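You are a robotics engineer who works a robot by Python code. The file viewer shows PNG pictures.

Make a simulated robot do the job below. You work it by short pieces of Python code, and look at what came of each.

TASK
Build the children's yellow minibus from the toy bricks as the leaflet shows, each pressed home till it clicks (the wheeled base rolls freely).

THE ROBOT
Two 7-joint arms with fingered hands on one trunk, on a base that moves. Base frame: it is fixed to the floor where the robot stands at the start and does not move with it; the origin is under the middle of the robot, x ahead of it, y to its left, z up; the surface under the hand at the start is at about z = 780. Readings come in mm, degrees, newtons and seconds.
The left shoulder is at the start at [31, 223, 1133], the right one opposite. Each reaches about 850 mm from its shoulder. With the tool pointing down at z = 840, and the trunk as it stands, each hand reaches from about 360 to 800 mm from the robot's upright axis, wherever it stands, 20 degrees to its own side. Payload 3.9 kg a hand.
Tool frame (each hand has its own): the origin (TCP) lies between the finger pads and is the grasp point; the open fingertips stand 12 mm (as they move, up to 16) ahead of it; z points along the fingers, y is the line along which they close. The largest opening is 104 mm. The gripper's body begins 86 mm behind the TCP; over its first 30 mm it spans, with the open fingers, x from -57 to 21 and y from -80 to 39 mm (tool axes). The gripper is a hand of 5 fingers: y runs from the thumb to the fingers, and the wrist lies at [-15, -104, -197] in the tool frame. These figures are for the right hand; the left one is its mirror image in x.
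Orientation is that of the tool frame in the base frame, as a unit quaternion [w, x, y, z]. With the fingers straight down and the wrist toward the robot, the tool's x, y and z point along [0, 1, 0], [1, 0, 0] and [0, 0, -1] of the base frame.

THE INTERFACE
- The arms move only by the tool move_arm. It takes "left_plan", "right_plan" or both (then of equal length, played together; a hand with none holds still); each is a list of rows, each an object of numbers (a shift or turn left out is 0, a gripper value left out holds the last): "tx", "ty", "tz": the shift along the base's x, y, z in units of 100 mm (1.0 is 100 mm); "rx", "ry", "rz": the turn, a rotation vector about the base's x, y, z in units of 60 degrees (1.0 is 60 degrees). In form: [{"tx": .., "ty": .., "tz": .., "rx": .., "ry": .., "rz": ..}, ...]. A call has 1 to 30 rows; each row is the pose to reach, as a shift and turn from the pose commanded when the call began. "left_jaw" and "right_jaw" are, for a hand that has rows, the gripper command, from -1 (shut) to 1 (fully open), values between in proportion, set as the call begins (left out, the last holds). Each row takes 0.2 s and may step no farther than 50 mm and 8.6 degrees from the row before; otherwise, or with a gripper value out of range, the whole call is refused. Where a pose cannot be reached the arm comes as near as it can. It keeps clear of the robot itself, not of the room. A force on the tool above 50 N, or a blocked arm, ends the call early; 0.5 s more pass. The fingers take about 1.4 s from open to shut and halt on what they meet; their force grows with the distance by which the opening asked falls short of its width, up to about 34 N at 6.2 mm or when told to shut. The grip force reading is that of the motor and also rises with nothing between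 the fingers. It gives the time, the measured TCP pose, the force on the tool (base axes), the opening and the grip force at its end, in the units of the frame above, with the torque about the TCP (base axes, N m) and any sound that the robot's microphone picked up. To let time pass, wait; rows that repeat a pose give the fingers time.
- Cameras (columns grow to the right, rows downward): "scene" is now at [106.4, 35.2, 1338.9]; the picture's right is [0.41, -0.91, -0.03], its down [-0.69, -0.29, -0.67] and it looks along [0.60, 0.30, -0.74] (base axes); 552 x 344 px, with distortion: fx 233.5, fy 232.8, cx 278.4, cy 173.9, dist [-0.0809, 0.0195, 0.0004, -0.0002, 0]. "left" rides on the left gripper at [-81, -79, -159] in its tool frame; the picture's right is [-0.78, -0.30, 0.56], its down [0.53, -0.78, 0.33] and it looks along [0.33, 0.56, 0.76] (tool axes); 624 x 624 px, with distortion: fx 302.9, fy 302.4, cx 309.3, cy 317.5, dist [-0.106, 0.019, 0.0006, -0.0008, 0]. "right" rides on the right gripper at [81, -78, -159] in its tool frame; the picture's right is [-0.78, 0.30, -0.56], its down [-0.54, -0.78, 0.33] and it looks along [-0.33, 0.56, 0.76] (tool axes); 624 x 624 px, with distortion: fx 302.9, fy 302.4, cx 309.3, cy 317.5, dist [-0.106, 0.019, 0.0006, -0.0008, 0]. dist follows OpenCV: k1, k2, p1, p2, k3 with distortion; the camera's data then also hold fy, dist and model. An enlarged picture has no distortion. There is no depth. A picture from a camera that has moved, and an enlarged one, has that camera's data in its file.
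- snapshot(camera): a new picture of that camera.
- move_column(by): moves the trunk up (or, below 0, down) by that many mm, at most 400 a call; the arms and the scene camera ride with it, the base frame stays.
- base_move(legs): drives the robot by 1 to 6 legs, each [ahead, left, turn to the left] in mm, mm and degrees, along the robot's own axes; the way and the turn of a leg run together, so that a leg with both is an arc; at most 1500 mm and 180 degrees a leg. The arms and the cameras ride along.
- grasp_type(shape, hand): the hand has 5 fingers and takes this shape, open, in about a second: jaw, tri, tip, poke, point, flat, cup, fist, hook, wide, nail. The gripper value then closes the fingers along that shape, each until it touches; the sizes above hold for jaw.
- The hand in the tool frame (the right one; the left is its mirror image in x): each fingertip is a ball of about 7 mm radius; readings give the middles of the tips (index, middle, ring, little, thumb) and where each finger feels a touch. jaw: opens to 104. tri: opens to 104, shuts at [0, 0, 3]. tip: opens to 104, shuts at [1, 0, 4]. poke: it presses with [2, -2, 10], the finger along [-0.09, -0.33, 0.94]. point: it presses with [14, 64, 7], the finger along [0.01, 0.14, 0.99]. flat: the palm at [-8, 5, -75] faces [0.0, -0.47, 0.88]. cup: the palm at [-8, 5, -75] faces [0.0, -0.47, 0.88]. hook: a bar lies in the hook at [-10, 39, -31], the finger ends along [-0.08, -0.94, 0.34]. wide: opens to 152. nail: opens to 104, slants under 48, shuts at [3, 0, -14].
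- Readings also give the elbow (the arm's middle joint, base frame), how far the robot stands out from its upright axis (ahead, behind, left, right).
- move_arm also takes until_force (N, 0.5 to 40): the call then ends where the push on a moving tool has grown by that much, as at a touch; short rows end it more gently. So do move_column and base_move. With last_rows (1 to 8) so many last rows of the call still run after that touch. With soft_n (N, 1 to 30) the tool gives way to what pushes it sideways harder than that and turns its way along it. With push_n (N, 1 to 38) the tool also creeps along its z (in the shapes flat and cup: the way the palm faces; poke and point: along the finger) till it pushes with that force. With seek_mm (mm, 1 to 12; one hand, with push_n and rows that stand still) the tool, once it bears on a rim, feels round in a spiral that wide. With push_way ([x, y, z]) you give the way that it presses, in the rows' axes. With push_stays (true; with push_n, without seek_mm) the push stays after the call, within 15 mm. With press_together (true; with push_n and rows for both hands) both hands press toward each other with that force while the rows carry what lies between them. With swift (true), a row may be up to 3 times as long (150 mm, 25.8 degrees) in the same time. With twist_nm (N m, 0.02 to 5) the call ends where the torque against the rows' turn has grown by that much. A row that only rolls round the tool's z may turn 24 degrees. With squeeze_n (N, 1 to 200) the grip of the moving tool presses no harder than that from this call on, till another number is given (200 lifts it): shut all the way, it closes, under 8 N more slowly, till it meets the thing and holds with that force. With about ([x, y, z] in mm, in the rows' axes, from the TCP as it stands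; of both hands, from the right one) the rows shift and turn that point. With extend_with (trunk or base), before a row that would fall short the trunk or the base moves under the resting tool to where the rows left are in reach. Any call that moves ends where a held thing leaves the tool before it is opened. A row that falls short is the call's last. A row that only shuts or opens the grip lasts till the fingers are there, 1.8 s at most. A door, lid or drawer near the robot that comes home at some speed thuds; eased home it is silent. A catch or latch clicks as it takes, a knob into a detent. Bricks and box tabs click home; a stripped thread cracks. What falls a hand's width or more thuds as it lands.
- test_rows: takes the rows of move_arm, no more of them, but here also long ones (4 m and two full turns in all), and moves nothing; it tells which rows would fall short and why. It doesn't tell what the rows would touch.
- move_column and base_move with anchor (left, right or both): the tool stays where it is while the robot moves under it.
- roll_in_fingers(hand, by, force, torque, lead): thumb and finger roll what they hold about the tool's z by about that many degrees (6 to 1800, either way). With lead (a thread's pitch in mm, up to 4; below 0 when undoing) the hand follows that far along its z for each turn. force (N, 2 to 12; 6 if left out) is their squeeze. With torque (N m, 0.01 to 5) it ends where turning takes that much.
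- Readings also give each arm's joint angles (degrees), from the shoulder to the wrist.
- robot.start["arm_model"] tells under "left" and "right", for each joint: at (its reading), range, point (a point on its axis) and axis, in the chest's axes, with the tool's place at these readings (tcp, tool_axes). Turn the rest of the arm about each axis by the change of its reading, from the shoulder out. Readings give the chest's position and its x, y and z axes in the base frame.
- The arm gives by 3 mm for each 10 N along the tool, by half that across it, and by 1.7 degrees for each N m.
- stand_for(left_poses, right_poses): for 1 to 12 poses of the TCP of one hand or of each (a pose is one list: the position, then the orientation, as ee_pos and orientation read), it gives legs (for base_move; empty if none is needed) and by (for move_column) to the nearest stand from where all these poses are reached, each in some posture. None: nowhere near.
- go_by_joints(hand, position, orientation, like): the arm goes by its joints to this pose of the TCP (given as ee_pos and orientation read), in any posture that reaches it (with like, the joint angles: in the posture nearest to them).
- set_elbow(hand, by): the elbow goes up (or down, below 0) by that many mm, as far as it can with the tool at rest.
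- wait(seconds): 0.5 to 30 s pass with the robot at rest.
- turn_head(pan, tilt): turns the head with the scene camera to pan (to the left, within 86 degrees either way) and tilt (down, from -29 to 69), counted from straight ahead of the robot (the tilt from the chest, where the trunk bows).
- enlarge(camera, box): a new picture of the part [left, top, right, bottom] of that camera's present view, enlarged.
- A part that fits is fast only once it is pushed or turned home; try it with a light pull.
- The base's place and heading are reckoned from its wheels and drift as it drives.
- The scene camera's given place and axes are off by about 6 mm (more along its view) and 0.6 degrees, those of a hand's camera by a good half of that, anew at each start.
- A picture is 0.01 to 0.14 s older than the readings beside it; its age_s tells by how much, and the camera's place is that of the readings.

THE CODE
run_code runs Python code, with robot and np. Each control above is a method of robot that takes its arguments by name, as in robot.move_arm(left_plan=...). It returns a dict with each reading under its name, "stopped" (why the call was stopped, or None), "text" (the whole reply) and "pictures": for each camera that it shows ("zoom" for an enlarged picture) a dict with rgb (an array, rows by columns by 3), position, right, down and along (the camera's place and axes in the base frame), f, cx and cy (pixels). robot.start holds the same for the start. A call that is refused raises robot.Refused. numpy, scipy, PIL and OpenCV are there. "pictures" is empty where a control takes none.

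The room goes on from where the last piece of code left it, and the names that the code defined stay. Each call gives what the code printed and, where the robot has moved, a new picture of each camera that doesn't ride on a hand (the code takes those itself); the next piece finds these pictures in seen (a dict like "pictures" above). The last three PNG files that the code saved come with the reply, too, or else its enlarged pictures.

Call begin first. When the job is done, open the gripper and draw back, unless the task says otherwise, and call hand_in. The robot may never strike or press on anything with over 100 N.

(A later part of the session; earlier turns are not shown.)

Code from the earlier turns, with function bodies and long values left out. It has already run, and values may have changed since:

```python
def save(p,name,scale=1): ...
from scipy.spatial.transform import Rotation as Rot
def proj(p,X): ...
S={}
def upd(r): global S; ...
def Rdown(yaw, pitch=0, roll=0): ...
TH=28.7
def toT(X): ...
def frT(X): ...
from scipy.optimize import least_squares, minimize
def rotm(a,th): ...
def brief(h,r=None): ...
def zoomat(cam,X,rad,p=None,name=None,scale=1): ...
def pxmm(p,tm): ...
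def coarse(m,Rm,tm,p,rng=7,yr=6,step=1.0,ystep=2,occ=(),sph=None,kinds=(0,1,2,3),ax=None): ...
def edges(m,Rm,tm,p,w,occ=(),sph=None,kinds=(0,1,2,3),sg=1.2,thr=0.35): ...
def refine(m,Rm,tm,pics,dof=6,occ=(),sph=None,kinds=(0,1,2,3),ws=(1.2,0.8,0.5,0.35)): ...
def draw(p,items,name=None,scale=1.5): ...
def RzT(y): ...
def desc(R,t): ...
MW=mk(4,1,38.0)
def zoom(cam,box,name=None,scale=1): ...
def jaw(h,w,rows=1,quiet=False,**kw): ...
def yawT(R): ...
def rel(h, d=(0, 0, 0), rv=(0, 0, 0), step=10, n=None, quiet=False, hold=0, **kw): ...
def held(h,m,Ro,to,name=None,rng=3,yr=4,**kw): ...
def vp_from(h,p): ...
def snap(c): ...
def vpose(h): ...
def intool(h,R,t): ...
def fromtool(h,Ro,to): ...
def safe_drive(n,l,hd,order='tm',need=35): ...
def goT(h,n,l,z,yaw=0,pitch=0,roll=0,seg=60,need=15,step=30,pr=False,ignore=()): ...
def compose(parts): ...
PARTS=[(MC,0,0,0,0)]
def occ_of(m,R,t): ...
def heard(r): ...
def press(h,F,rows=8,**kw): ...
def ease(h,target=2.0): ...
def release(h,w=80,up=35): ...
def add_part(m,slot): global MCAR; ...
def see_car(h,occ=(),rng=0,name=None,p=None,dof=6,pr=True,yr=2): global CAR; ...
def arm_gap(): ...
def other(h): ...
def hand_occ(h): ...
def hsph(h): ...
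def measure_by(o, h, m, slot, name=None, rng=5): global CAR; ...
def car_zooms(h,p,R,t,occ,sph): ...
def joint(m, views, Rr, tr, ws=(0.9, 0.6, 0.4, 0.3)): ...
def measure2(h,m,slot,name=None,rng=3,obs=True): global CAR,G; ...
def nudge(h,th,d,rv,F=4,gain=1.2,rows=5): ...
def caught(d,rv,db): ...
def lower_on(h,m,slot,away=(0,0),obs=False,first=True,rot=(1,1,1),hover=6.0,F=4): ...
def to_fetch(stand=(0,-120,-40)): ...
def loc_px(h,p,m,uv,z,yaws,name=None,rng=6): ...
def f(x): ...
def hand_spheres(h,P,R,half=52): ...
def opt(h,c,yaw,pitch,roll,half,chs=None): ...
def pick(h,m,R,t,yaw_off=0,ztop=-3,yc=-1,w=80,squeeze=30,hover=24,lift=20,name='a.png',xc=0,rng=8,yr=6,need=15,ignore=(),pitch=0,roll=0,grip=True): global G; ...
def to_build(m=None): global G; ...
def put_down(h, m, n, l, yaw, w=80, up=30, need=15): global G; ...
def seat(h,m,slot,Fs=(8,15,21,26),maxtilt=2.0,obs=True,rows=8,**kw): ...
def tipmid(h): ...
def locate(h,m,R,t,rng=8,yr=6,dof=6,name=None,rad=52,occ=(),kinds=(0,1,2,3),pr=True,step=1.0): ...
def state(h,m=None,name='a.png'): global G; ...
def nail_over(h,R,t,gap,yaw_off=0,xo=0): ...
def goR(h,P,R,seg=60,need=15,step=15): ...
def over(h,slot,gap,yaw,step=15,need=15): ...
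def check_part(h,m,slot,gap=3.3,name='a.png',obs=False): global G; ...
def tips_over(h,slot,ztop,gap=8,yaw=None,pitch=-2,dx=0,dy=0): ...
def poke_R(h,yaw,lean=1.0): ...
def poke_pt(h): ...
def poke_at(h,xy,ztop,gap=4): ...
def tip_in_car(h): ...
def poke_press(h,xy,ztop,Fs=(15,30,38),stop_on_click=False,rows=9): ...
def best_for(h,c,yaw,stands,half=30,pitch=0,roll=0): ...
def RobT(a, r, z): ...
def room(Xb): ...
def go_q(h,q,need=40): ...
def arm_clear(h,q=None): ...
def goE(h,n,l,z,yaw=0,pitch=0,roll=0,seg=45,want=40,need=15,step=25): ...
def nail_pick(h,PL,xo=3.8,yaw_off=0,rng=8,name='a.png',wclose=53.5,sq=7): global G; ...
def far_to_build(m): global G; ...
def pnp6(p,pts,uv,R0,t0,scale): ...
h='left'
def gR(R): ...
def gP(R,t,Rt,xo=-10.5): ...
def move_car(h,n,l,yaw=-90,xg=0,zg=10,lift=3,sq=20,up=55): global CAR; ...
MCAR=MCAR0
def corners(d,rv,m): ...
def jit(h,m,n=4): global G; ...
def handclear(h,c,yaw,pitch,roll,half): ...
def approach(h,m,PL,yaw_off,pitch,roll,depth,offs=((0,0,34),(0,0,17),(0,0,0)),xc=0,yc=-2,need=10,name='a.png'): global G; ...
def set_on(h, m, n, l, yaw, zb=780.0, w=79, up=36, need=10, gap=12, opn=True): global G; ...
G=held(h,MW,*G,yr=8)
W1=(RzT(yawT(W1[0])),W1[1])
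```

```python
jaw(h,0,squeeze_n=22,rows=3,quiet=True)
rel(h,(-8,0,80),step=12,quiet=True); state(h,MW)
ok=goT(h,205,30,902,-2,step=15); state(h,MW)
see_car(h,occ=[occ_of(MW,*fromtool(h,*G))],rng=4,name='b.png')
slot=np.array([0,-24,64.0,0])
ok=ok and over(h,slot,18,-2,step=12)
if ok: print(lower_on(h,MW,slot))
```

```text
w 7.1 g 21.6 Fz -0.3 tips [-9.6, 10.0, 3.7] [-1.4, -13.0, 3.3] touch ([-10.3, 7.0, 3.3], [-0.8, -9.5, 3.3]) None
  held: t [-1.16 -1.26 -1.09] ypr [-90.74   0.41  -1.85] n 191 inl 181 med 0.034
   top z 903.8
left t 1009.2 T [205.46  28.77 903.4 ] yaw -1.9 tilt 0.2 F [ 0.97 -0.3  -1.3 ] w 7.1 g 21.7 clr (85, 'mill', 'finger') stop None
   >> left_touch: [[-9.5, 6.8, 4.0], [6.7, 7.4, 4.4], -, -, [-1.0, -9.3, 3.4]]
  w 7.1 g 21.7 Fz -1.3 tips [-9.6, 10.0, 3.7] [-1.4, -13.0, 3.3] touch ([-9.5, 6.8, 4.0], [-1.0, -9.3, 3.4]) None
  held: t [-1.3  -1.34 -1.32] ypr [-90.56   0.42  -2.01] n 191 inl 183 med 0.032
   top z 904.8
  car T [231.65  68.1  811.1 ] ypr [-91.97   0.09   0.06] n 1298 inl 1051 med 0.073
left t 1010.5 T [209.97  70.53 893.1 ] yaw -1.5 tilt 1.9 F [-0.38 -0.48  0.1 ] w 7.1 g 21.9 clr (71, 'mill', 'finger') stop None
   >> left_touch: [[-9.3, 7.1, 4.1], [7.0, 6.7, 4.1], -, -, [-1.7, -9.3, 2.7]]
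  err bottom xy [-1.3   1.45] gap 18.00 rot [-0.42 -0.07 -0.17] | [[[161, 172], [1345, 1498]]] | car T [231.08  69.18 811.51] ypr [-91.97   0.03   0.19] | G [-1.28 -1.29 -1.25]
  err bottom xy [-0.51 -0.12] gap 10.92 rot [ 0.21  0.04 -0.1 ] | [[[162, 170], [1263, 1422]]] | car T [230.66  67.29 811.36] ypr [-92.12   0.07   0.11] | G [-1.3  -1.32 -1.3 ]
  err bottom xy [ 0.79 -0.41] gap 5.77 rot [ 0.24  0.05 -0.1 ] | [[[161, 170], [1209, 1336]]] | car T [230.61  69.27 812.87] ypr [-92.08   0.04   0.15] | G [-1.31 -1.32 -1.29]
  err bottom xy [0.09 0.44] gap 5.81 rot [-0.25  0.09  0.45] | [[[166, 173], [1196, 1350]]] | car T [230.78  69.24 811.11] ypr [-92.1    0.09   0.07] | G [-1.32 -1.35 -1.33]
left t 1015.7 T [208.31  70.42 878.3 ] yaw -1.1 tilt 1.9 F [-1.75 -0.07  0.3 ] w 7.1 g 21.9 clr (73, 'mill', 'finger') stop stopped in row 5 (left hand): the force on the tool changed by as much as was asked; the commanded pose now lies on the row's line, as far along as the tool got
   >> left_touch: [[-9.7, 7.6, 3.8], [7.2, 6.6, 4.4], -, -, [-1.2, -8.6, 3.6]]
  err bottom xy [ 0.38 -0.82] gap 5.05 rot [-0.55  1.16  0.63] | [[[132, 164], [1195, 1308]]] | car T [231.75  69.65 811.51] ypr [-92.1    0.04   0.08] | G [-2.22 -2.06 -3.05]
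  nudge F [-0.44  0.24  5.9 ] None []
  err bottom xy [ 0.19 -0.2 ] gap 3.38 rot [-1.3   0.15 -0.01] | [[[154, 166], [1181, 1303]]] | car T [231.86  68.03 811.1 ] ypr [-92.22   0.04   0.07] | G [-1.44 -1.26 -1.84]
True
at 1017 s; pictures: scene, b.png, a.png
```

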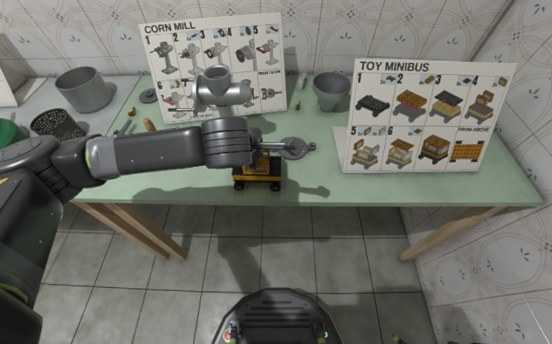

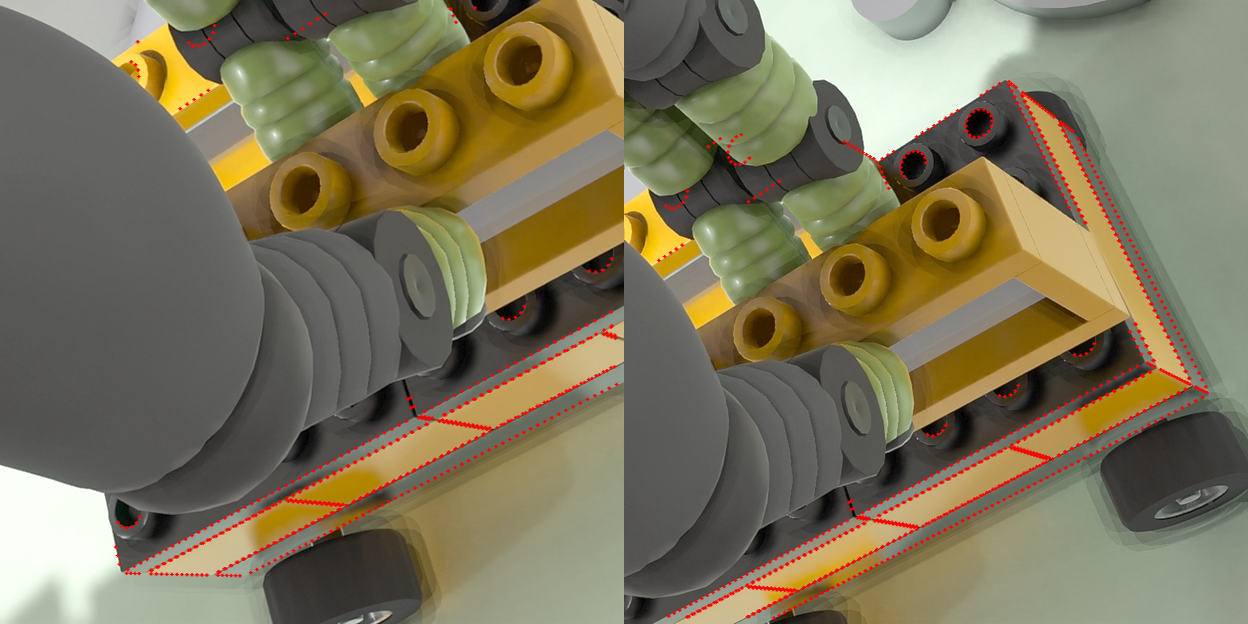

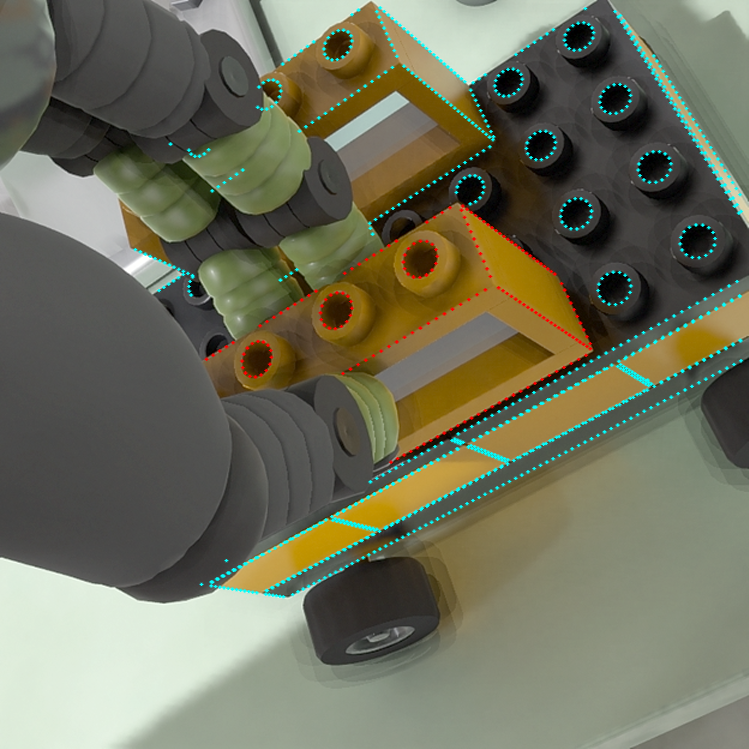

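```python
ok=seat(h,MW,slot,Fs=(8,12,15,19),obs=False,rows=7); print(ok)
```

```text
press 8 F [-1.24 -0.2   6.92] tq [0.01 0.1  0.03] stop None []
  err bottom xy [ 0.36 -0.82] gap 4.49 rot [-1.86  1.17  0.62] | [[[133, 158], [1198, 1314]]] | car T [231.04  68.92 810.52] ypr [-92.04   0.03   0.09] | G [-2.73 -2.05 -3.75]
  press 12 F [-1.7  -0.12  7.03] tq [-0.   -0.02 -0.02] stop None []
  err bottom xy [-2.62  1.9 ] gap -11.74 rot [-3.57  2.08  4.13] | [[[58, 68], [240, 365]]] | car T [230.74  68.85 812.27] ypr [-91.73   0.45   1.32] | G [-0.62 -1.93  2.8 ]
  pause: tilt 1.3995328176474173
False
at 1022 s; pictures: scene, a.png
```

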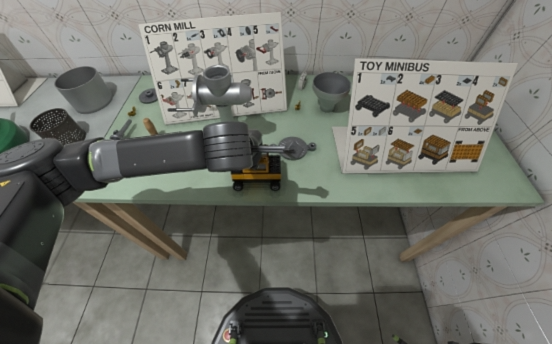

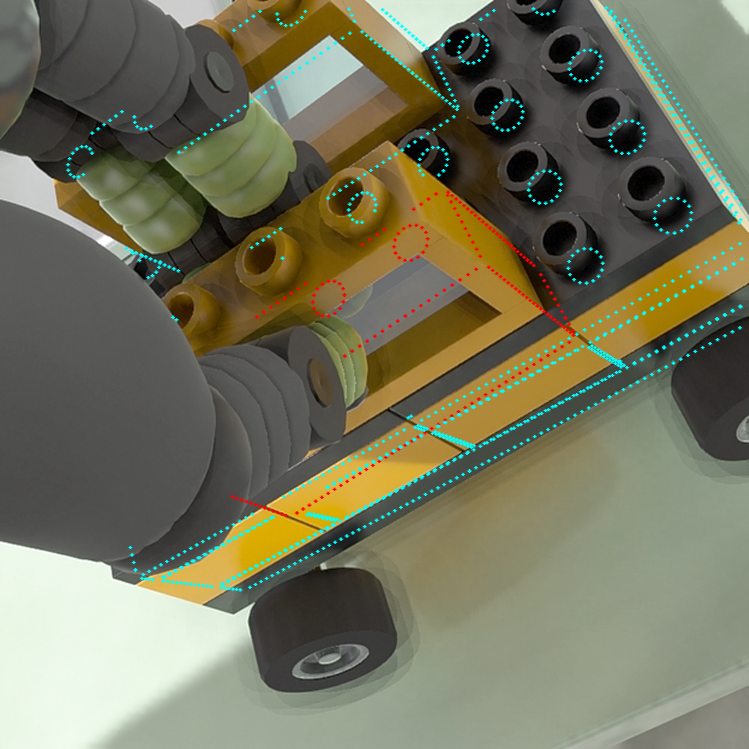

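```python
print(S['left_fingertips'],S['left_touch'],S['left_grip_width'],S['left_gripper_force'],toT(S['left_force']),toT(S['left_ee_pos']))
CAR=(RzT(-92.1),frT([231,68.5,811.3]))
Rw,tw=CAR[0],CAR[1]+CAR[0]@[0,-24,65]
see_car(h,occ=[occ_of(MW,Rw,tw)],rng=6,yr=4,name='b.png')
Rh,th,d,rv,db=check_part(h,MW,slot,gap=1.5)
```

```text
[[-8.4, 7.1, 2.0], [11.1, 5.7, 1.6], [24.9, -3.7, -65.3], [37.2, -5.6, -69.2], [-1.0, -6.1, 1.0]] [[-9.0, 7.4, -6.1], [11.4, 0.6, 0.9], None, None, [-1.6, -1.7, -2.5]] 6.9 22.2 [-0.14 -0.04 -1.6 ] [210.01  69.15 867.5 ]
  car T [231.71  71.68 810.93] ypr [-90.02  -0.51   0.  ] n 561 inl 411 med 0.094
  err bottom xy [-0.1  -5.76] gap 13.26 rot [4.13 4.75 1.56] | [[[73, 88], [450, 537]]] | car T [231.63  71.69 811.21] ypr [-89.78  -0.07   0.15] | G [ -1.88  -9.54 -22.03]
at 1022 s; pictures: b.png, a.png
```

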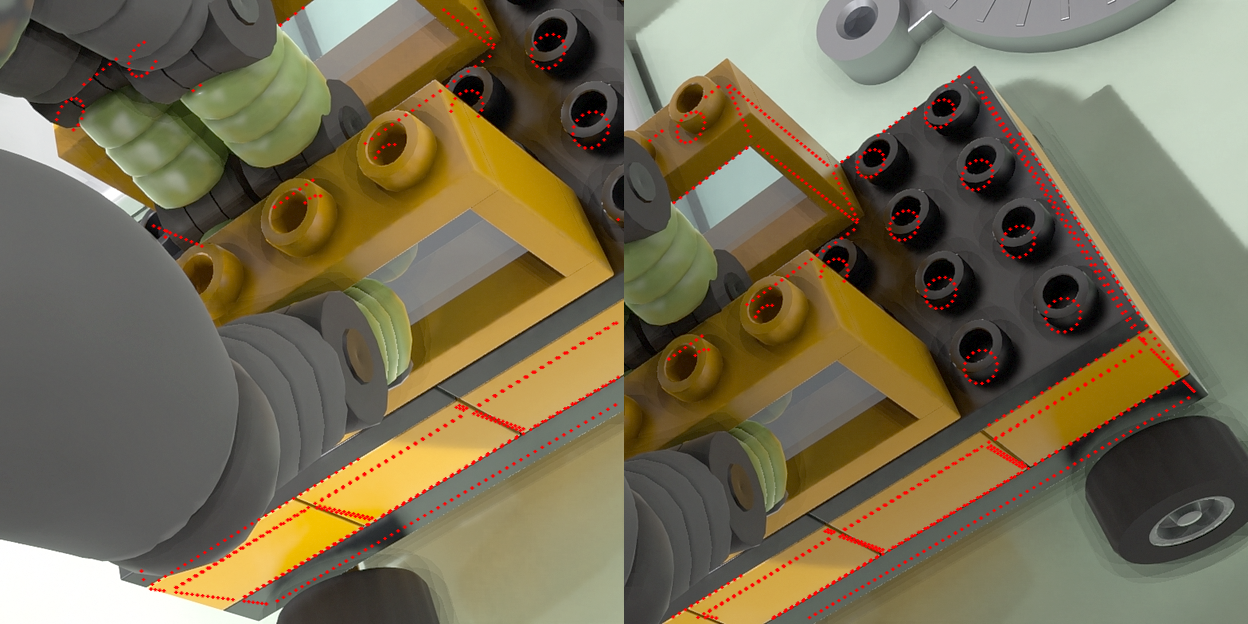

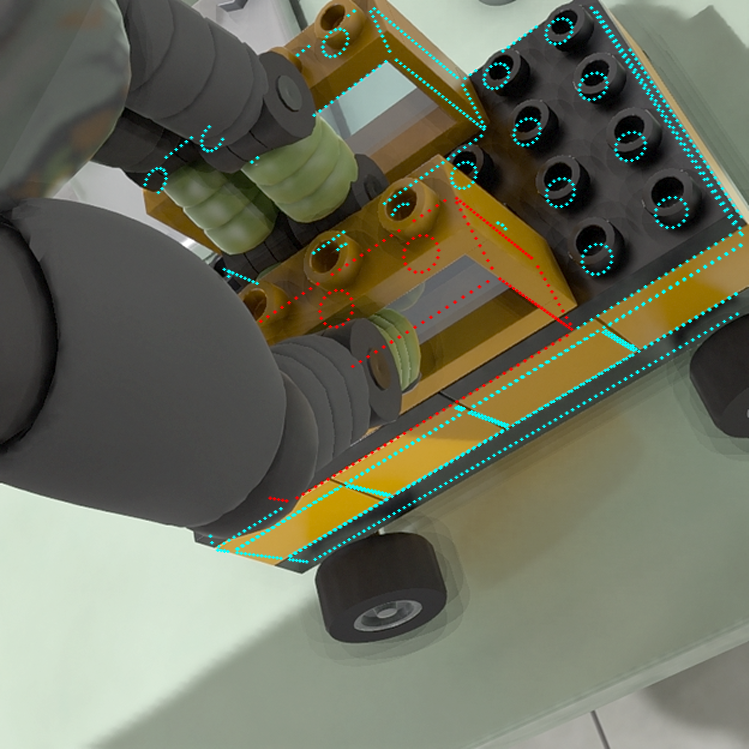

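```python
M2=compose(PARTS+[(MW,0,-24,64.0,0)])
p=snap(h); sph=hsph(h); zz=zoomat(h,frT([225,40,835]),75,p); res=[]
for tilt in (-14,-10,-7,-4,4,8):
    R0=RzT(-91)@rotm([1,0,0],np.radians(tilt)); piv=frT([231,69,780])+RzT(-91)@[0,-42*np.sign(tilt),0]; t0=piv+R0@[0,42*np.sign(tilt),31.3]
    R1,t1,s=coarse(M2,R0,t0,zz,rng=8,yr=4,sph=sph,step=1.3); R1,t1,i=refine(M2,R1,t1,[zz],sph=sph,ws=(1.6,1.0,0.6,0.35)); res.append((i['inl'],R1,t1)); print(tilt,desc(R1,t1),i['inl'],i['n'])
_,R1,t1=max(res,key=lambda x:x[0]); draw(zz,[(M2,R1,t1,(),sph)],'a.png',1.5)
zoom('scene',[225,135,300,210],'b.png',1.3)
```

```text
-14 T [240.1   69.24 821.38] ypr [-89.35  -0.27 -14.88] 145 379
-10 T [228.96  69.98 817.51] ypr [-92.64   1.28  -9.91] 122 349
-7 T [228.2   69.52 815.77] ypr [-89.79  -0.19  -6.65] 739 1073
-4 T [228.2   69.52 815.76] ypr [-89.79  -0.19  -6.65] 734 1072
4 T [233.2   69.57 814.94] ypr [-90.3    0.02   4.96] 232 459
8 T [225.43  69.44 818.  ] ypr [-89.53   0.53   7.35] 361 600
at 1022 s; pictures: a.png, b.png
```

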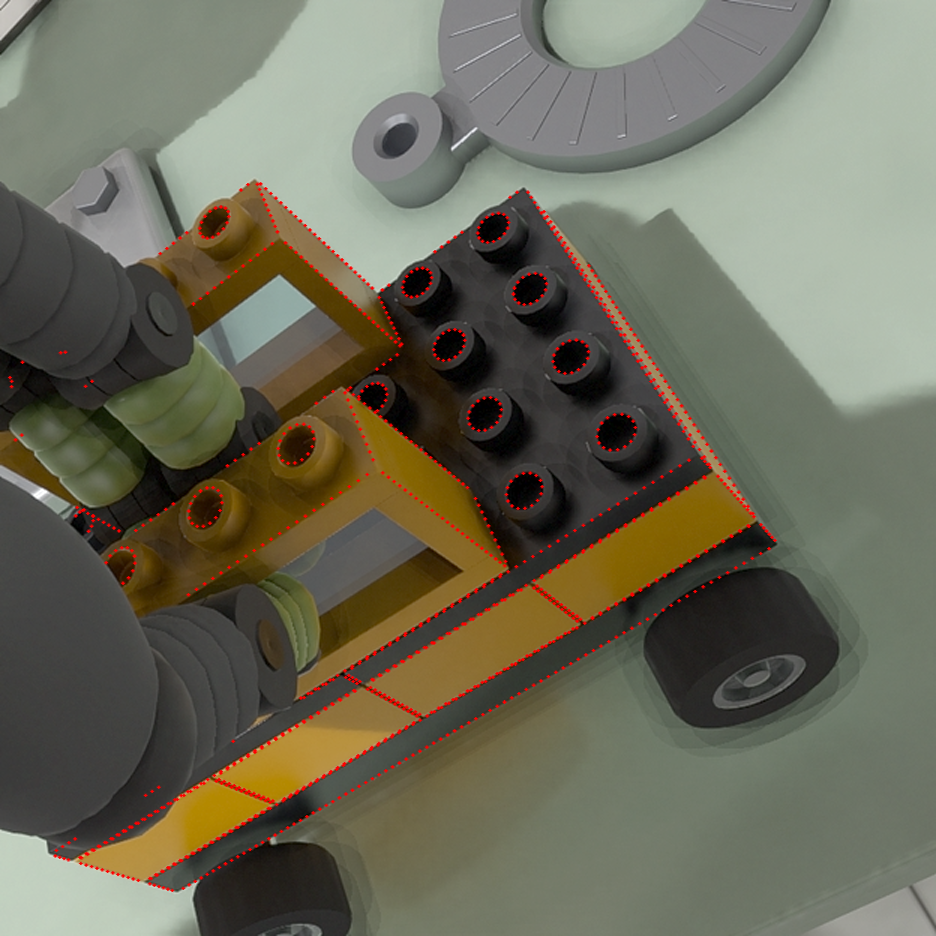

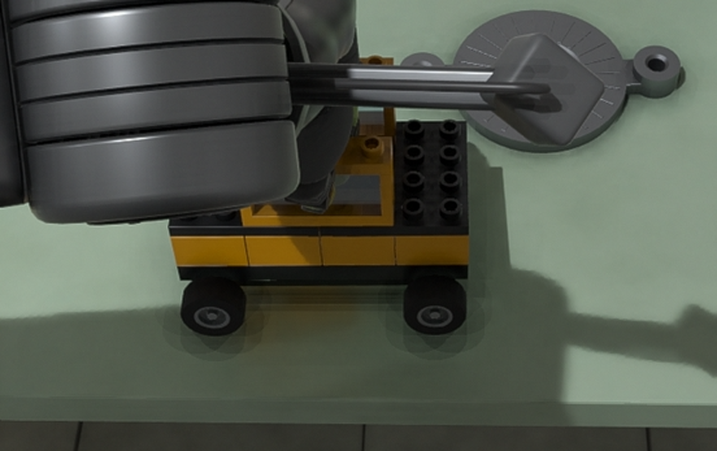

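```python
r=rel(h,(-9.0,0,-7.5),step=1.5,until_force=3,hold=2); print(heard(r))
p=snap(h); sph=hsph(h); zz=zoomat(h,frT([222,40,835]),75,p)
R1,t1,s=coarse(M2,RzT(-90),frT([224.5,69.5,812]),zz,rng=6,yr=4,sph=sph,step=1.2); R1,t1,i=refine(M2,R1,t1,[zz],sph=sph,ws=(2.0,1.6,1.0,0.6,0.35)); print(desc(R1,t1),i['inl'],i['n']); draw(zz,[(M2,R1,t1,(),sph)],'a.png',1.5)
print(S['left_fingertips'],S['left_touch'])
```

```text
left t 1023.8 T [201.33  70.59 859.7 ] yaw -2.2 tilt 2.2 F [ 0.25 -0.37 -0.3 ] w 5.4 g 22.3 clr (81, 'mill', 'finger') stop None
   >> left_mean force: [0.08, 0.19, -0.05] | left_touch: [[-9.1, 5.9, -4.4], [8.2, 1.0, 2.4], -, -, [-1.0, -2.7, -3.8]] | right_mean force: [-0.23, 0.17, -0.05]
[]
T [224.02  70.68 812.05] ypr [-90.92  -0.11  -0.15] 694 1013
[[-8.7, 7.5, 3.0], [8.8, 6.2, 1.9], [24.9, -3.7, -65.3], [37.2, -5.6, -69.2], [-1.0, -6.1, 1.0]] [[-9.1, 5.9, -4.4], [8.2, 1.0, 2.4], None, None, [-1.0, -2.7, -3.8]]
at 1024 s; pictures: scene, a.png
```

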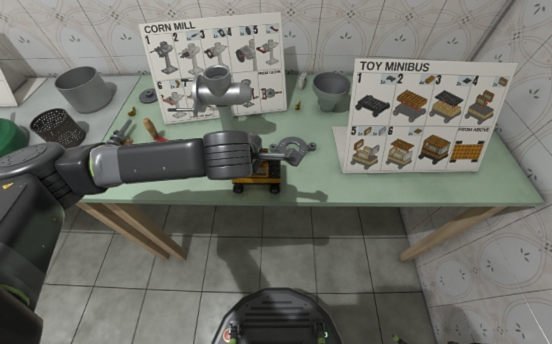

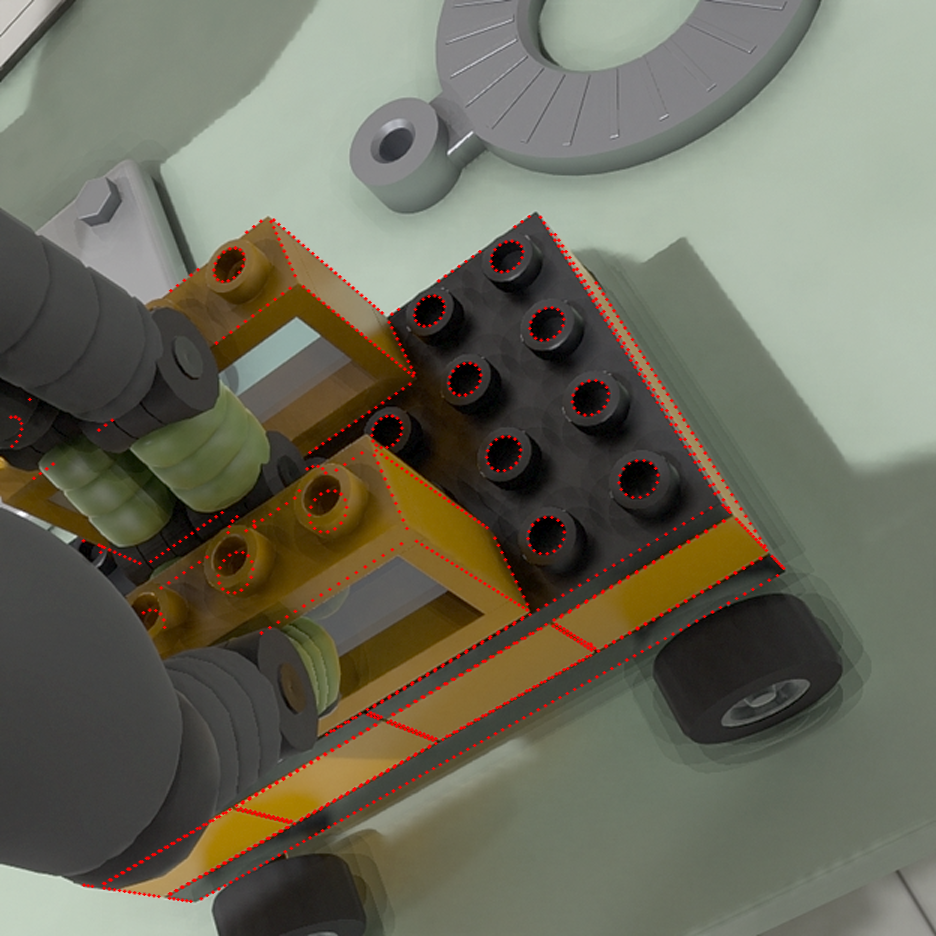

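```python
CAR=(R1,t1)
r=jaw(h,25); print(heard(r))
r=rel(h,(0,0,32),step=4,until_force=2.5); print(heard(r))
Rh,th,d,rv,db=check_part(h,MW,slot,gap=0.5)
```

```text
left t 1025.4 T [200.84  70.52 859.9 ] yaw -2.0 tilt 2.0 F [-0.64 -0.33  0.2 ] w 26.4 g 0.0 clr (81, 'mill', 'finger') stop None
   >> left_mean force: [0.07, -0.15, 0.24] | left_touch: [-, [9.3, 49.4, -16.3], -, -, -] | right_mean force: [0.18, -0.09, -0.08]
[]
left t 1027.4 T [200.58  69.63 893.5 ] yaw -2.0 tilt 2.0 F [ 0.9  -1.06  0.8 ] w 27.0 g 0.1 clr (81, 'mill', 'finger') stop None
[]
  err bottom xy [-0.84  2.2 ] gap -0.39 rot [-1.4   0.74  0.61] | [[[136, 168], [1146, 1271]]] | car T [222.66  70.93 810.49] ypr [-90.91   0.05   0.15] | G [ 1.83  1.76 16.93]
at 1027 s; pictures: scene, a.png
```

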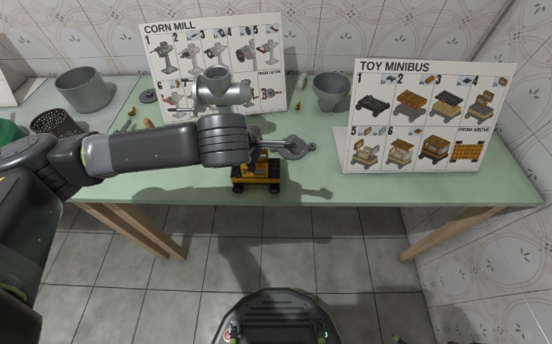

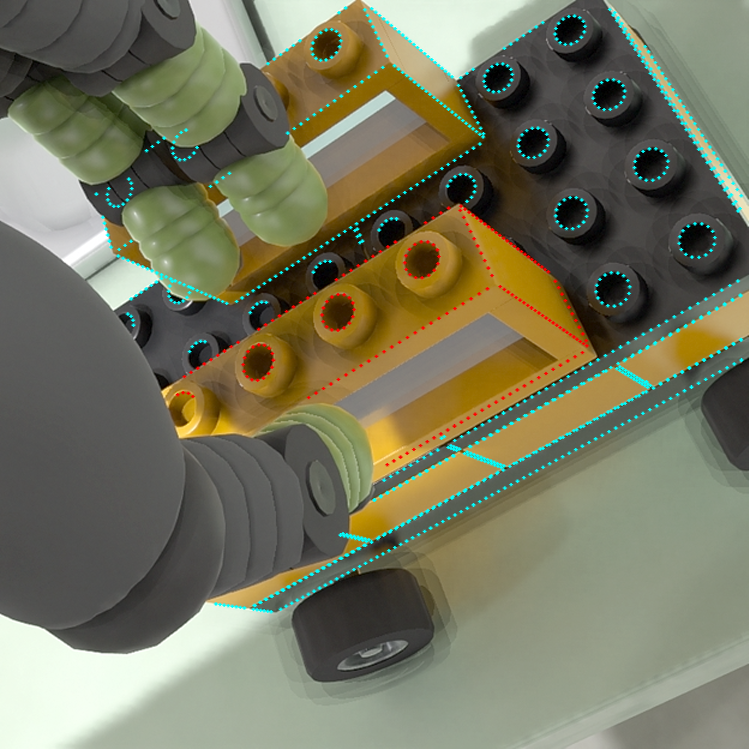

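```python
def fit_part(h,m,slot,name='a.png',tilts=(-6,-3,0,3),gaps=(0.5,2.5)):
    global G
    p=snap(h); sph=hsph(h); R,t=CAR; Rs=R@rotm([0,0,1],np.radians(slot[3])); tb=t+R@(slot[:3]-[0,0,m['H']]); z=zoomat(h,tb+[0,0,m['H']/2],52,p); best=None
    for a in tilts:
        for g in gaps:
            R0=Rs@rotm([1,0,0],np.radians(a)); t0=tb+R0@[0,0,m['H']+g]
            R1,t1,_=coarse(m,R0,t0,z,rng=1.6,yr=0,sph=sph,step=0.8); R1,t1,i=refine(m,R1,t1,[z],sph=sph); s=(np.abs(i['res'])<0.1).sum()
            if best is None or s>best[0]: best=(s,R1,t1)
    G=intool(h,best[1],best[2]); return measure2(h,m,slot,obs=False,name=name,rng=2)
Rh,th,d,rv,db=fit_part(h,MW,slot); print(d)
```

```text
err bottom xy [ 0.33 -0.97] gap 2.64 rot [-3.64  1.21  0.66] | [[[143, 174], [1124, 1232]]] | car T [222.66  70.93 810.46] ypr [-90.91   0.04   0.08] | G [ 0.32  0.27 13.85]
[1.13 1.44 2.64]
at 1027 s; pictures: a.png
```

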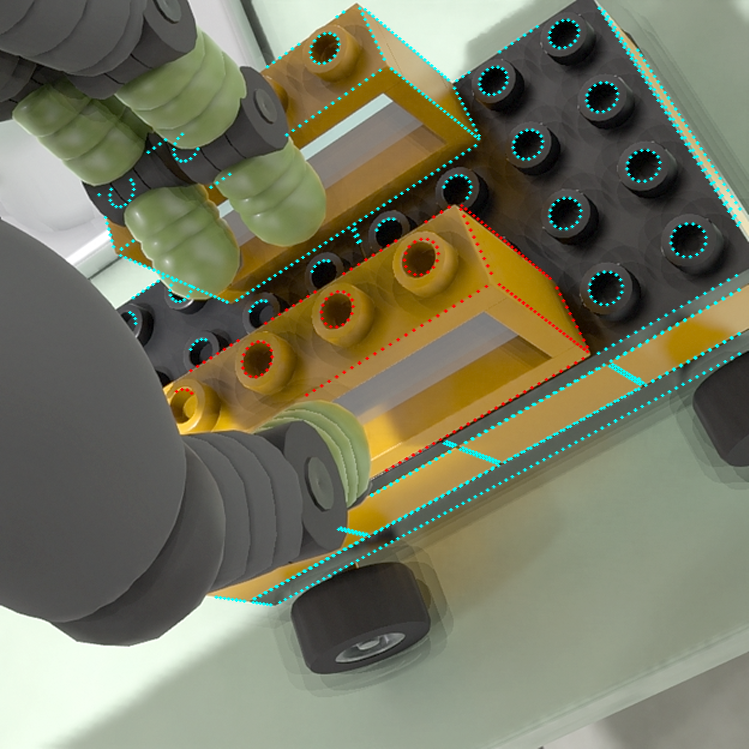

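```python
R,t=CAR; tw=t+R@[0,-21.8,65.0]; Pn,Rn=vpose(h); Rt=Rdown(yawT(R)+90+TH)
P=tw-Rt@[0,-1.5,0.3]; d=toT(P-Pn); rv=toT(Rot.from_matrix(Rt@Rn.T).as_rotvec(degrees=True)); print(d,rv)
rel(h,(d[0],d[1],0),rv,quiet=True); r=rel(h,(0,0,d[2]),step=3,until_force=2.5,quiet=True)
see_car(h,occ=[occ_of(MW,R,tw)],rng=2); R,t=CAR; print('top in tool',intool(h,R,t+R@[0,-21.8,65.0])[1])
r=jaw(h,0,squeeze_n=12,rows=2); print(heard(r))
Rh,th,d,rv,db=fit_part(h,MW,slot,gaps=(1.0,)); print(d)
```

```text
[  3.04   1.35 -15.17] [0.22 1.98 1.2 ]
  car T [224.71  69.99 811.74] ypr [-90.96   0.06   0.27] n 1220 inl 940 med 0.08
top in tool [-2.16 -1.45  0.8 ]
left t 1031.4 T [202.56  71.17 877.8 ] yaw -1.0 tilt 0.2 F [ 0.74 -0.52  0.1 ] w 11.0 g 11.6 clr (76, 'mill', 'finger') stop None
   >> left_mean force: [-0.12, 0.21, 0.21] | left_touch: [[-8.5, 5.7, 3.5], [9.1, 5.7, 3.7], -, -, [-0.4, -8.7, 3.4]] | right_mean force: [-0.07, -0.04, 0.09]
[]
  err bottom xy [ 0.11 -0.19] gap 0.98 rot [-2.42  0.15  0.02] | [[[161, 170], [1093, 1226]]] | car T [224.7   69.91 811.62] ypr [-90.98   0.07   0.27] | G [-2.44 -2.18  0.51]
[0.21 1.41 0.98]
at 1031 s; pictures: scene, a.png
```

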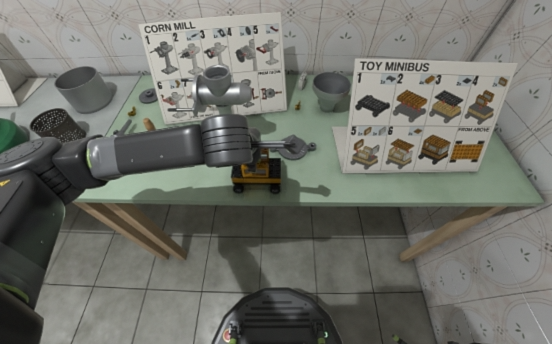

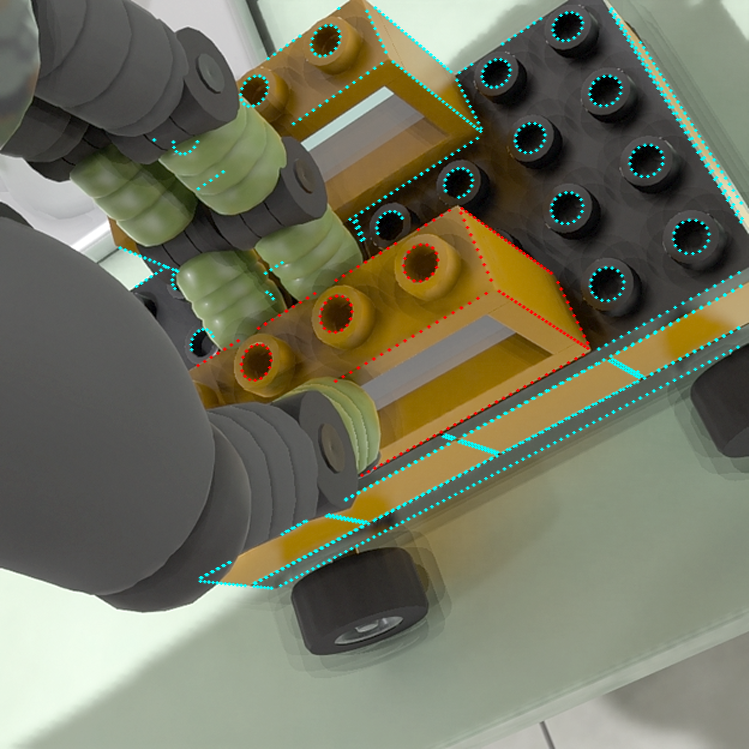

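```python
r=jaw(h,0,squeeze_n=30,rows=3,quiet=True); print(heard(r))
Rh,th,d,rv,db=fit_part(h,MW,slot,gaps=(1.0,),tilts=(-3,0))
r=nudge(h,th,np.array([0,d[1],0]),rv*0,F=6,gain=1.0)
Rh,th,d,rv,db=fit_part(h,MW,slot,gaps=(0.5,),tilts=(-2,0))
if not heard(r):
    r=press(h,11,6); Rh,th,d,rv,db=fit_part(h,MW,slot,gaps=(0.5,),tilts=(-2,0))
```

```text
[]
  err bottom xy [ 0.28 -0.7 ] gap 2.44 rot [-2.28  1.2   0.57] | [[[131, 161], [1079, 1206]]] | car T [223.43  69.45 811.24] ypr [-93.23   0.08   0.14] | G [-3.54 -2.9  -1.01]
  nudge F [-0.1 -0.4  5.4] None []
  err bottom xy [ 0.26 -0.71] gap 2.31 rot [-2.39  1.18  0.68] | [[[133, 160], [1097, 1208]]] | car T [224.55  67.68 811.9 ] ypr [-93.19  -0.06   0.16] | G [-3.72 -2.76 -1.37]
  press 11 F [-0.41 -0.07  9.81] tq [ 0.    0.02 -0.07] stop None []
  err bottom xy [ 0.26 -0.69] gap 2.08 rot [-2.26  1.15  0.73] | [[[134, 161], [1063, 1193]]] | car T [223.57  66.13 812.26] ypr [-93.09   0.02   0.21] | G [-3.71 -2.77 -1.75]
at 1036 s; pictures: scene, a.png
```

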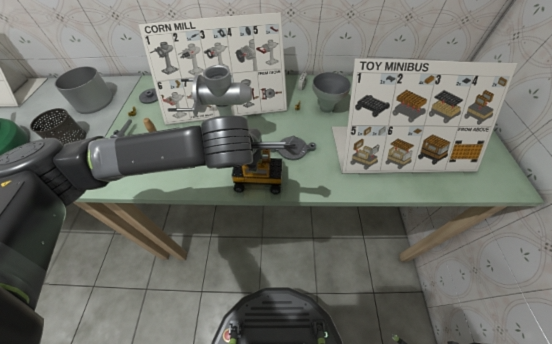

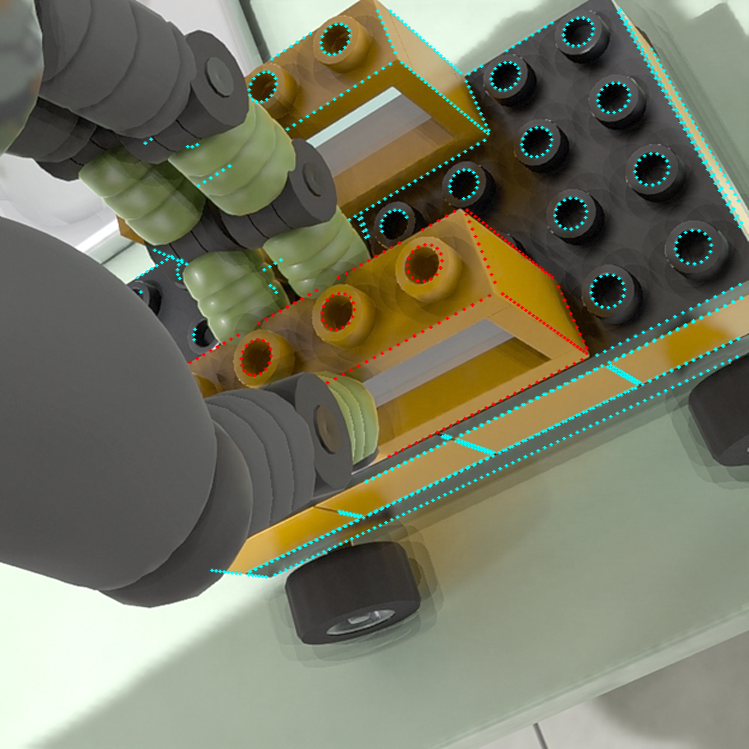

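```python
def fit_eng(h,m,slot,name='a.png',pr=True):
    # part engaged on its studs: only gap and two tilts are free
    global G
    R,t=CAR; Rs=R@rotm([0,0,1],np.radians(slot[3])); p=snap(h); sph=hsph(h)
    see_car(h,occ=[occ_of(m,Rs,t+R@(slot[:3]+[0,0,1.5]))],rng=3,p=p,pr=False)
    R,t=CAR; Rs=R@rotm([0,0,1],np.radians(slot[3])); tb=t+R@(slot[:3]-[0,0,m['H']]); z=zoomat(h,tb+[0,0,m['H']/2],52,p)
    def P(x):
        Rr=R@Rot.from_rotvec([x[1],x[2],0],degrees=True).as_matrix()@R.T@Rs; return Rr,tb+R@[0,0,x[0]]+Rr@[0,0,m['H']]
    best=None
    for x0 in [(g,a,b) for g in (0.2,1.5,3.2) for a,b in ((0,0),(-2.5,0),(2.5,0),(0,2.5),(0,-2.5))]:
        x=np.array(x0,float)
        for w in (1.0,0.6,0.35):
            i,u,n=edges(m,*P(x),z,w,(),sph)
            def f(x):
                Rr,tr=P(x); return ((proj(z,m['X'][i]@Rr.T+tr)-u)*n).sum(1)/pxmm(z,tr)
            s=least_squares(f,x,loss='cauchy',f_scale=w*0.25); x=s.x
        sc_=(np.abs(s.fun)<0.12).sum()
        if best is None or sc_>best[0]: best=(sc_,x,len(i))
    x=best[1]; Rr,tr=P(x); G=intool(h,Rr,tr); d=R.T@(tr-t)-slot[:3]
    if pr: print('  engaged: gap %.2f tilt x %.2f y %.2f top off %s inl %d/%d | car %s | G %s'%(*x,d[:2],best[0],best[2],desc(*CAR),G[1]))
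    if name: draw(z,[(m,Rr,tr,(),sph),(MCAR,R,t,[occ_of(m,Rr,tr)],sph)],name,1.2)
    return x,d,tr
x,d,th=fit_eng(h,MW,slot)
r=nudge(h,th,np.array([0,d[1]+0.6,0]),np.zeros(3),F=10,gain=1.0)
x,d,th=fit_eng(h,MW,slot)
```

```text
engaged: gap 0.32 tilt x -2.55 y 0.09 top off [0.06 1.69] inl 146/172 | car T [223.57  66.12 812.25] ypr [-93.1    0.02   0.21] | G [-2.77 -1.87  0.05]
  nudge F [ 1.47 -0.23 10.7 ] None ['heard: click']
  engaged: gap 0.17 tilt x -0.68 y 0.12 top off [0.08 0.45] inl 154/180 | car T [224.7   67.02 811.53] ypr [-93.21  -0.01   0.12] | G [-3.02 -1.97  0.  ]
at 1037 s; pictures: scene, a.png
```

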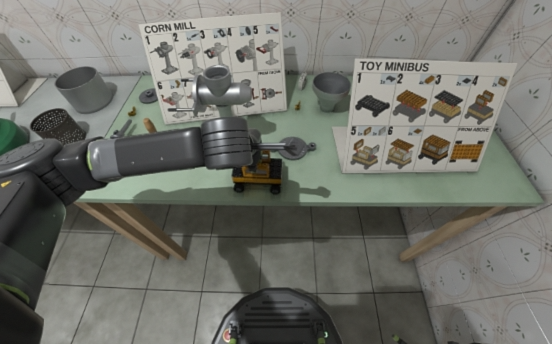

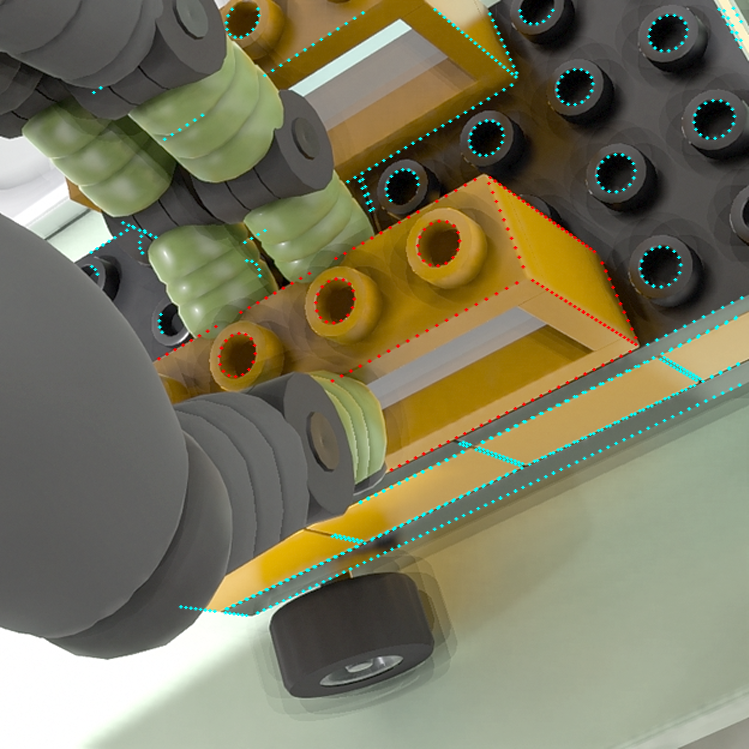

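```python
r=nudge(h,th,np.array([0,0.5,0]),np.zeros(3),F=10,gain=1.0); x,d,th=fit_eng(h,MW,slot)
release(h,26,32)
x,d,th=fit_eng(h,MW,slot)
add_part(MW,slot)
ok=goT(h,190,70,940,0,step=15); see_car(h,rng=4,name='b.png')
```

```text
nudge F [2.47 0.13 8.9 ] None []
  engaged: gap 0.11 tilt x -0.37 y 0.11 top off [0.07 0.24] inl 158/181 | car T [224.76  66.89 811.56] ypr [-93.19  -0.01   0.15] | G [-3.33 -1.95  0.08]
  eased to 3.44
[]
left t 1044.0 T [199.4   71.64 905.7 ] yaw -1.0 tilt 0.2 F [ 0.54 -1.09  0.1 ] w 26.4 g 0.1 clr (79, 'mill', 'finger') stop None
  engaged: gap 0.24 tilt x -0.26 y 0.10 top off [0.07 0.17] inl 191/204 | car T [222.83  69.58 809.66] ypr [-92.09   0.06   0.12] | G [-0.58 -0.79 30.19]
left t 1045.0 T [188.92  70.2  942.9 ] yaw -0.0 tilt 0.2 F [ 0.46  0.21 -0.9 ] w 26.4 g 0.2 clr (89, 'mill', 'finger') stop None
  car T [223.54  70.68 809.47] ypr [-92.14   0.12  -0.01] n 2256 inl 1772 med 0.079
at 1045 s; pictures: scene, a.png, b.png
```

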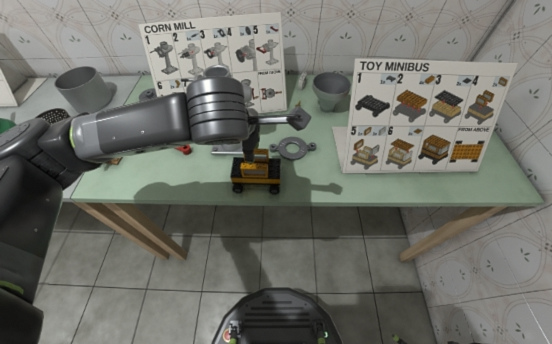

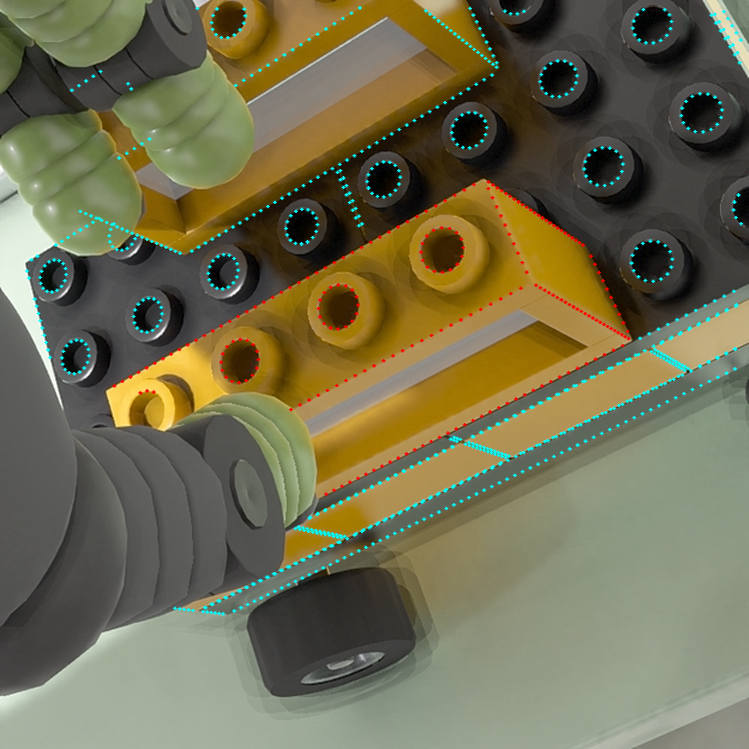

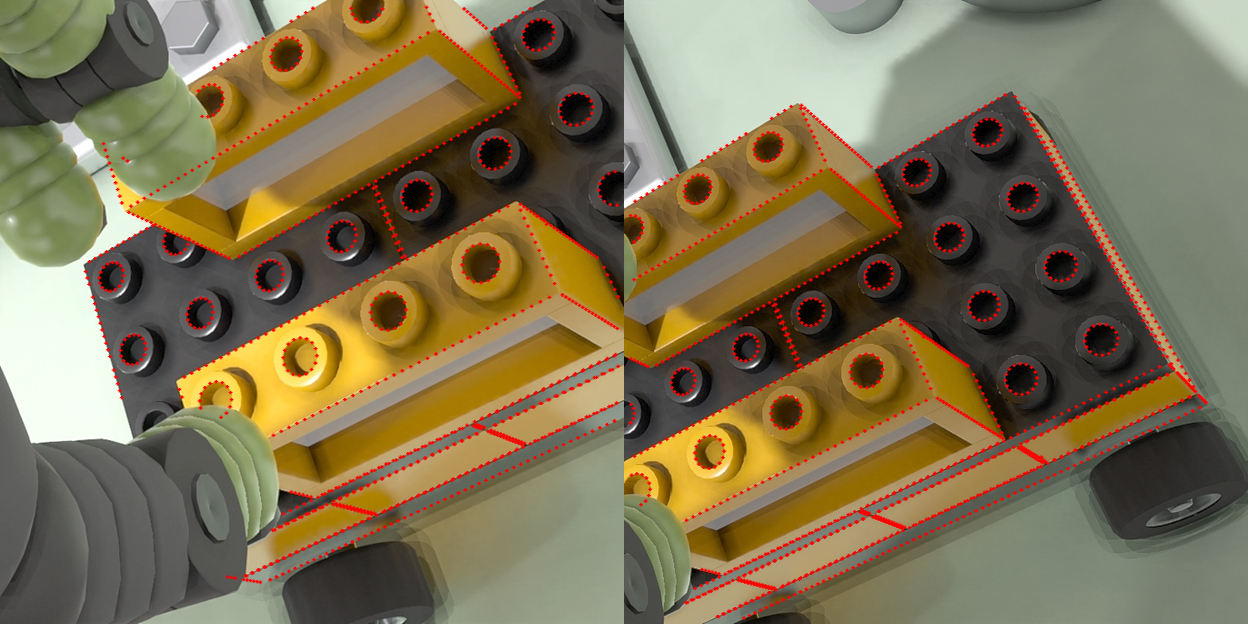

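```python
def to_far():
    ok=goT('left',175,120,945,0) and goT('left',190,210,1070,0)
    if not ok: return False
    r=upd(robot.move_column(by=float(S['trunk travel left (down, up)'][1]-24))); brief('left')
    r=safe_drive(-170,0,0,'mt')
    if r['stopped']: return False
    r=safe_drive(10,-255,-55,'tm')
    if r['stopped']: return False
    upd(robot.turn_head(pan=20,tilt=52)); brief('left'); return True
ok=to_far(); print(ok,S['trunk travel left (down, up)'],S['left_joint angles'],toT(S['left_elbow']))
save(snap(h),'a.png',1.5)
```

```text
left t 1045.9 T [176.72 119.97 943.1 ] yaw -0.0 tilt 0.1 F [-0.38 -0.48  0.5 ] w 26.4 g 0.2 clr (75, 'mill', 'finger') stop None
left t 1048.7 T [ 192.92  210.98 1069.3 ] yaw -0.0 tilt 0.2 F [0.46 0.43 0.4 ] w 26.4 g 0.1 clr (92, 'mill', 'finger') stop None
left t 1050.6 T [ 190.66  210.39 1176.7 ] yaw 0.1 tilt 0.0 F [-0.27 -0.08  0.2 ] w 26.4 g 0.0 clr (167, 'mill', 'finger') stop None
  sim {'left': (133, 'mill', 'finger'), 'right': (212, 'rwall', 'cam')}
drive [[66.1, -14.9, 0.0]] -> [-167.94    0.4     0.  ] stop None out [488.0, 322.0, 523.0, 511.0]
  sim {'left': (101, 'leaf', 'upper'), 'right': (140, 'rwall', 'cam')}
drive [[0.0, 0.0, -55.0], [311.3, -0.7, 0.0]] -> [   9.96 -241.9   -53.8 ] stop None out [490.0, 321.0, 522.0, 511.0]
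left t 1058.5 T [ 419.91 -480.36 1177.6 ] yaw -53.9 tilt 0.2 F [ 0.76 -0.07  0.2 ] w 26.4 g 0.0 clr (106, 'leaf', 'upper') stop None
True [-367.0, 24.0] [74.8, 45.3, -45.3, 122.6, 61.3, -108.8, 58.2] [ 515.68 -181.32 1203.8 ]
at 1059 s; pictures: scene, a.png
```

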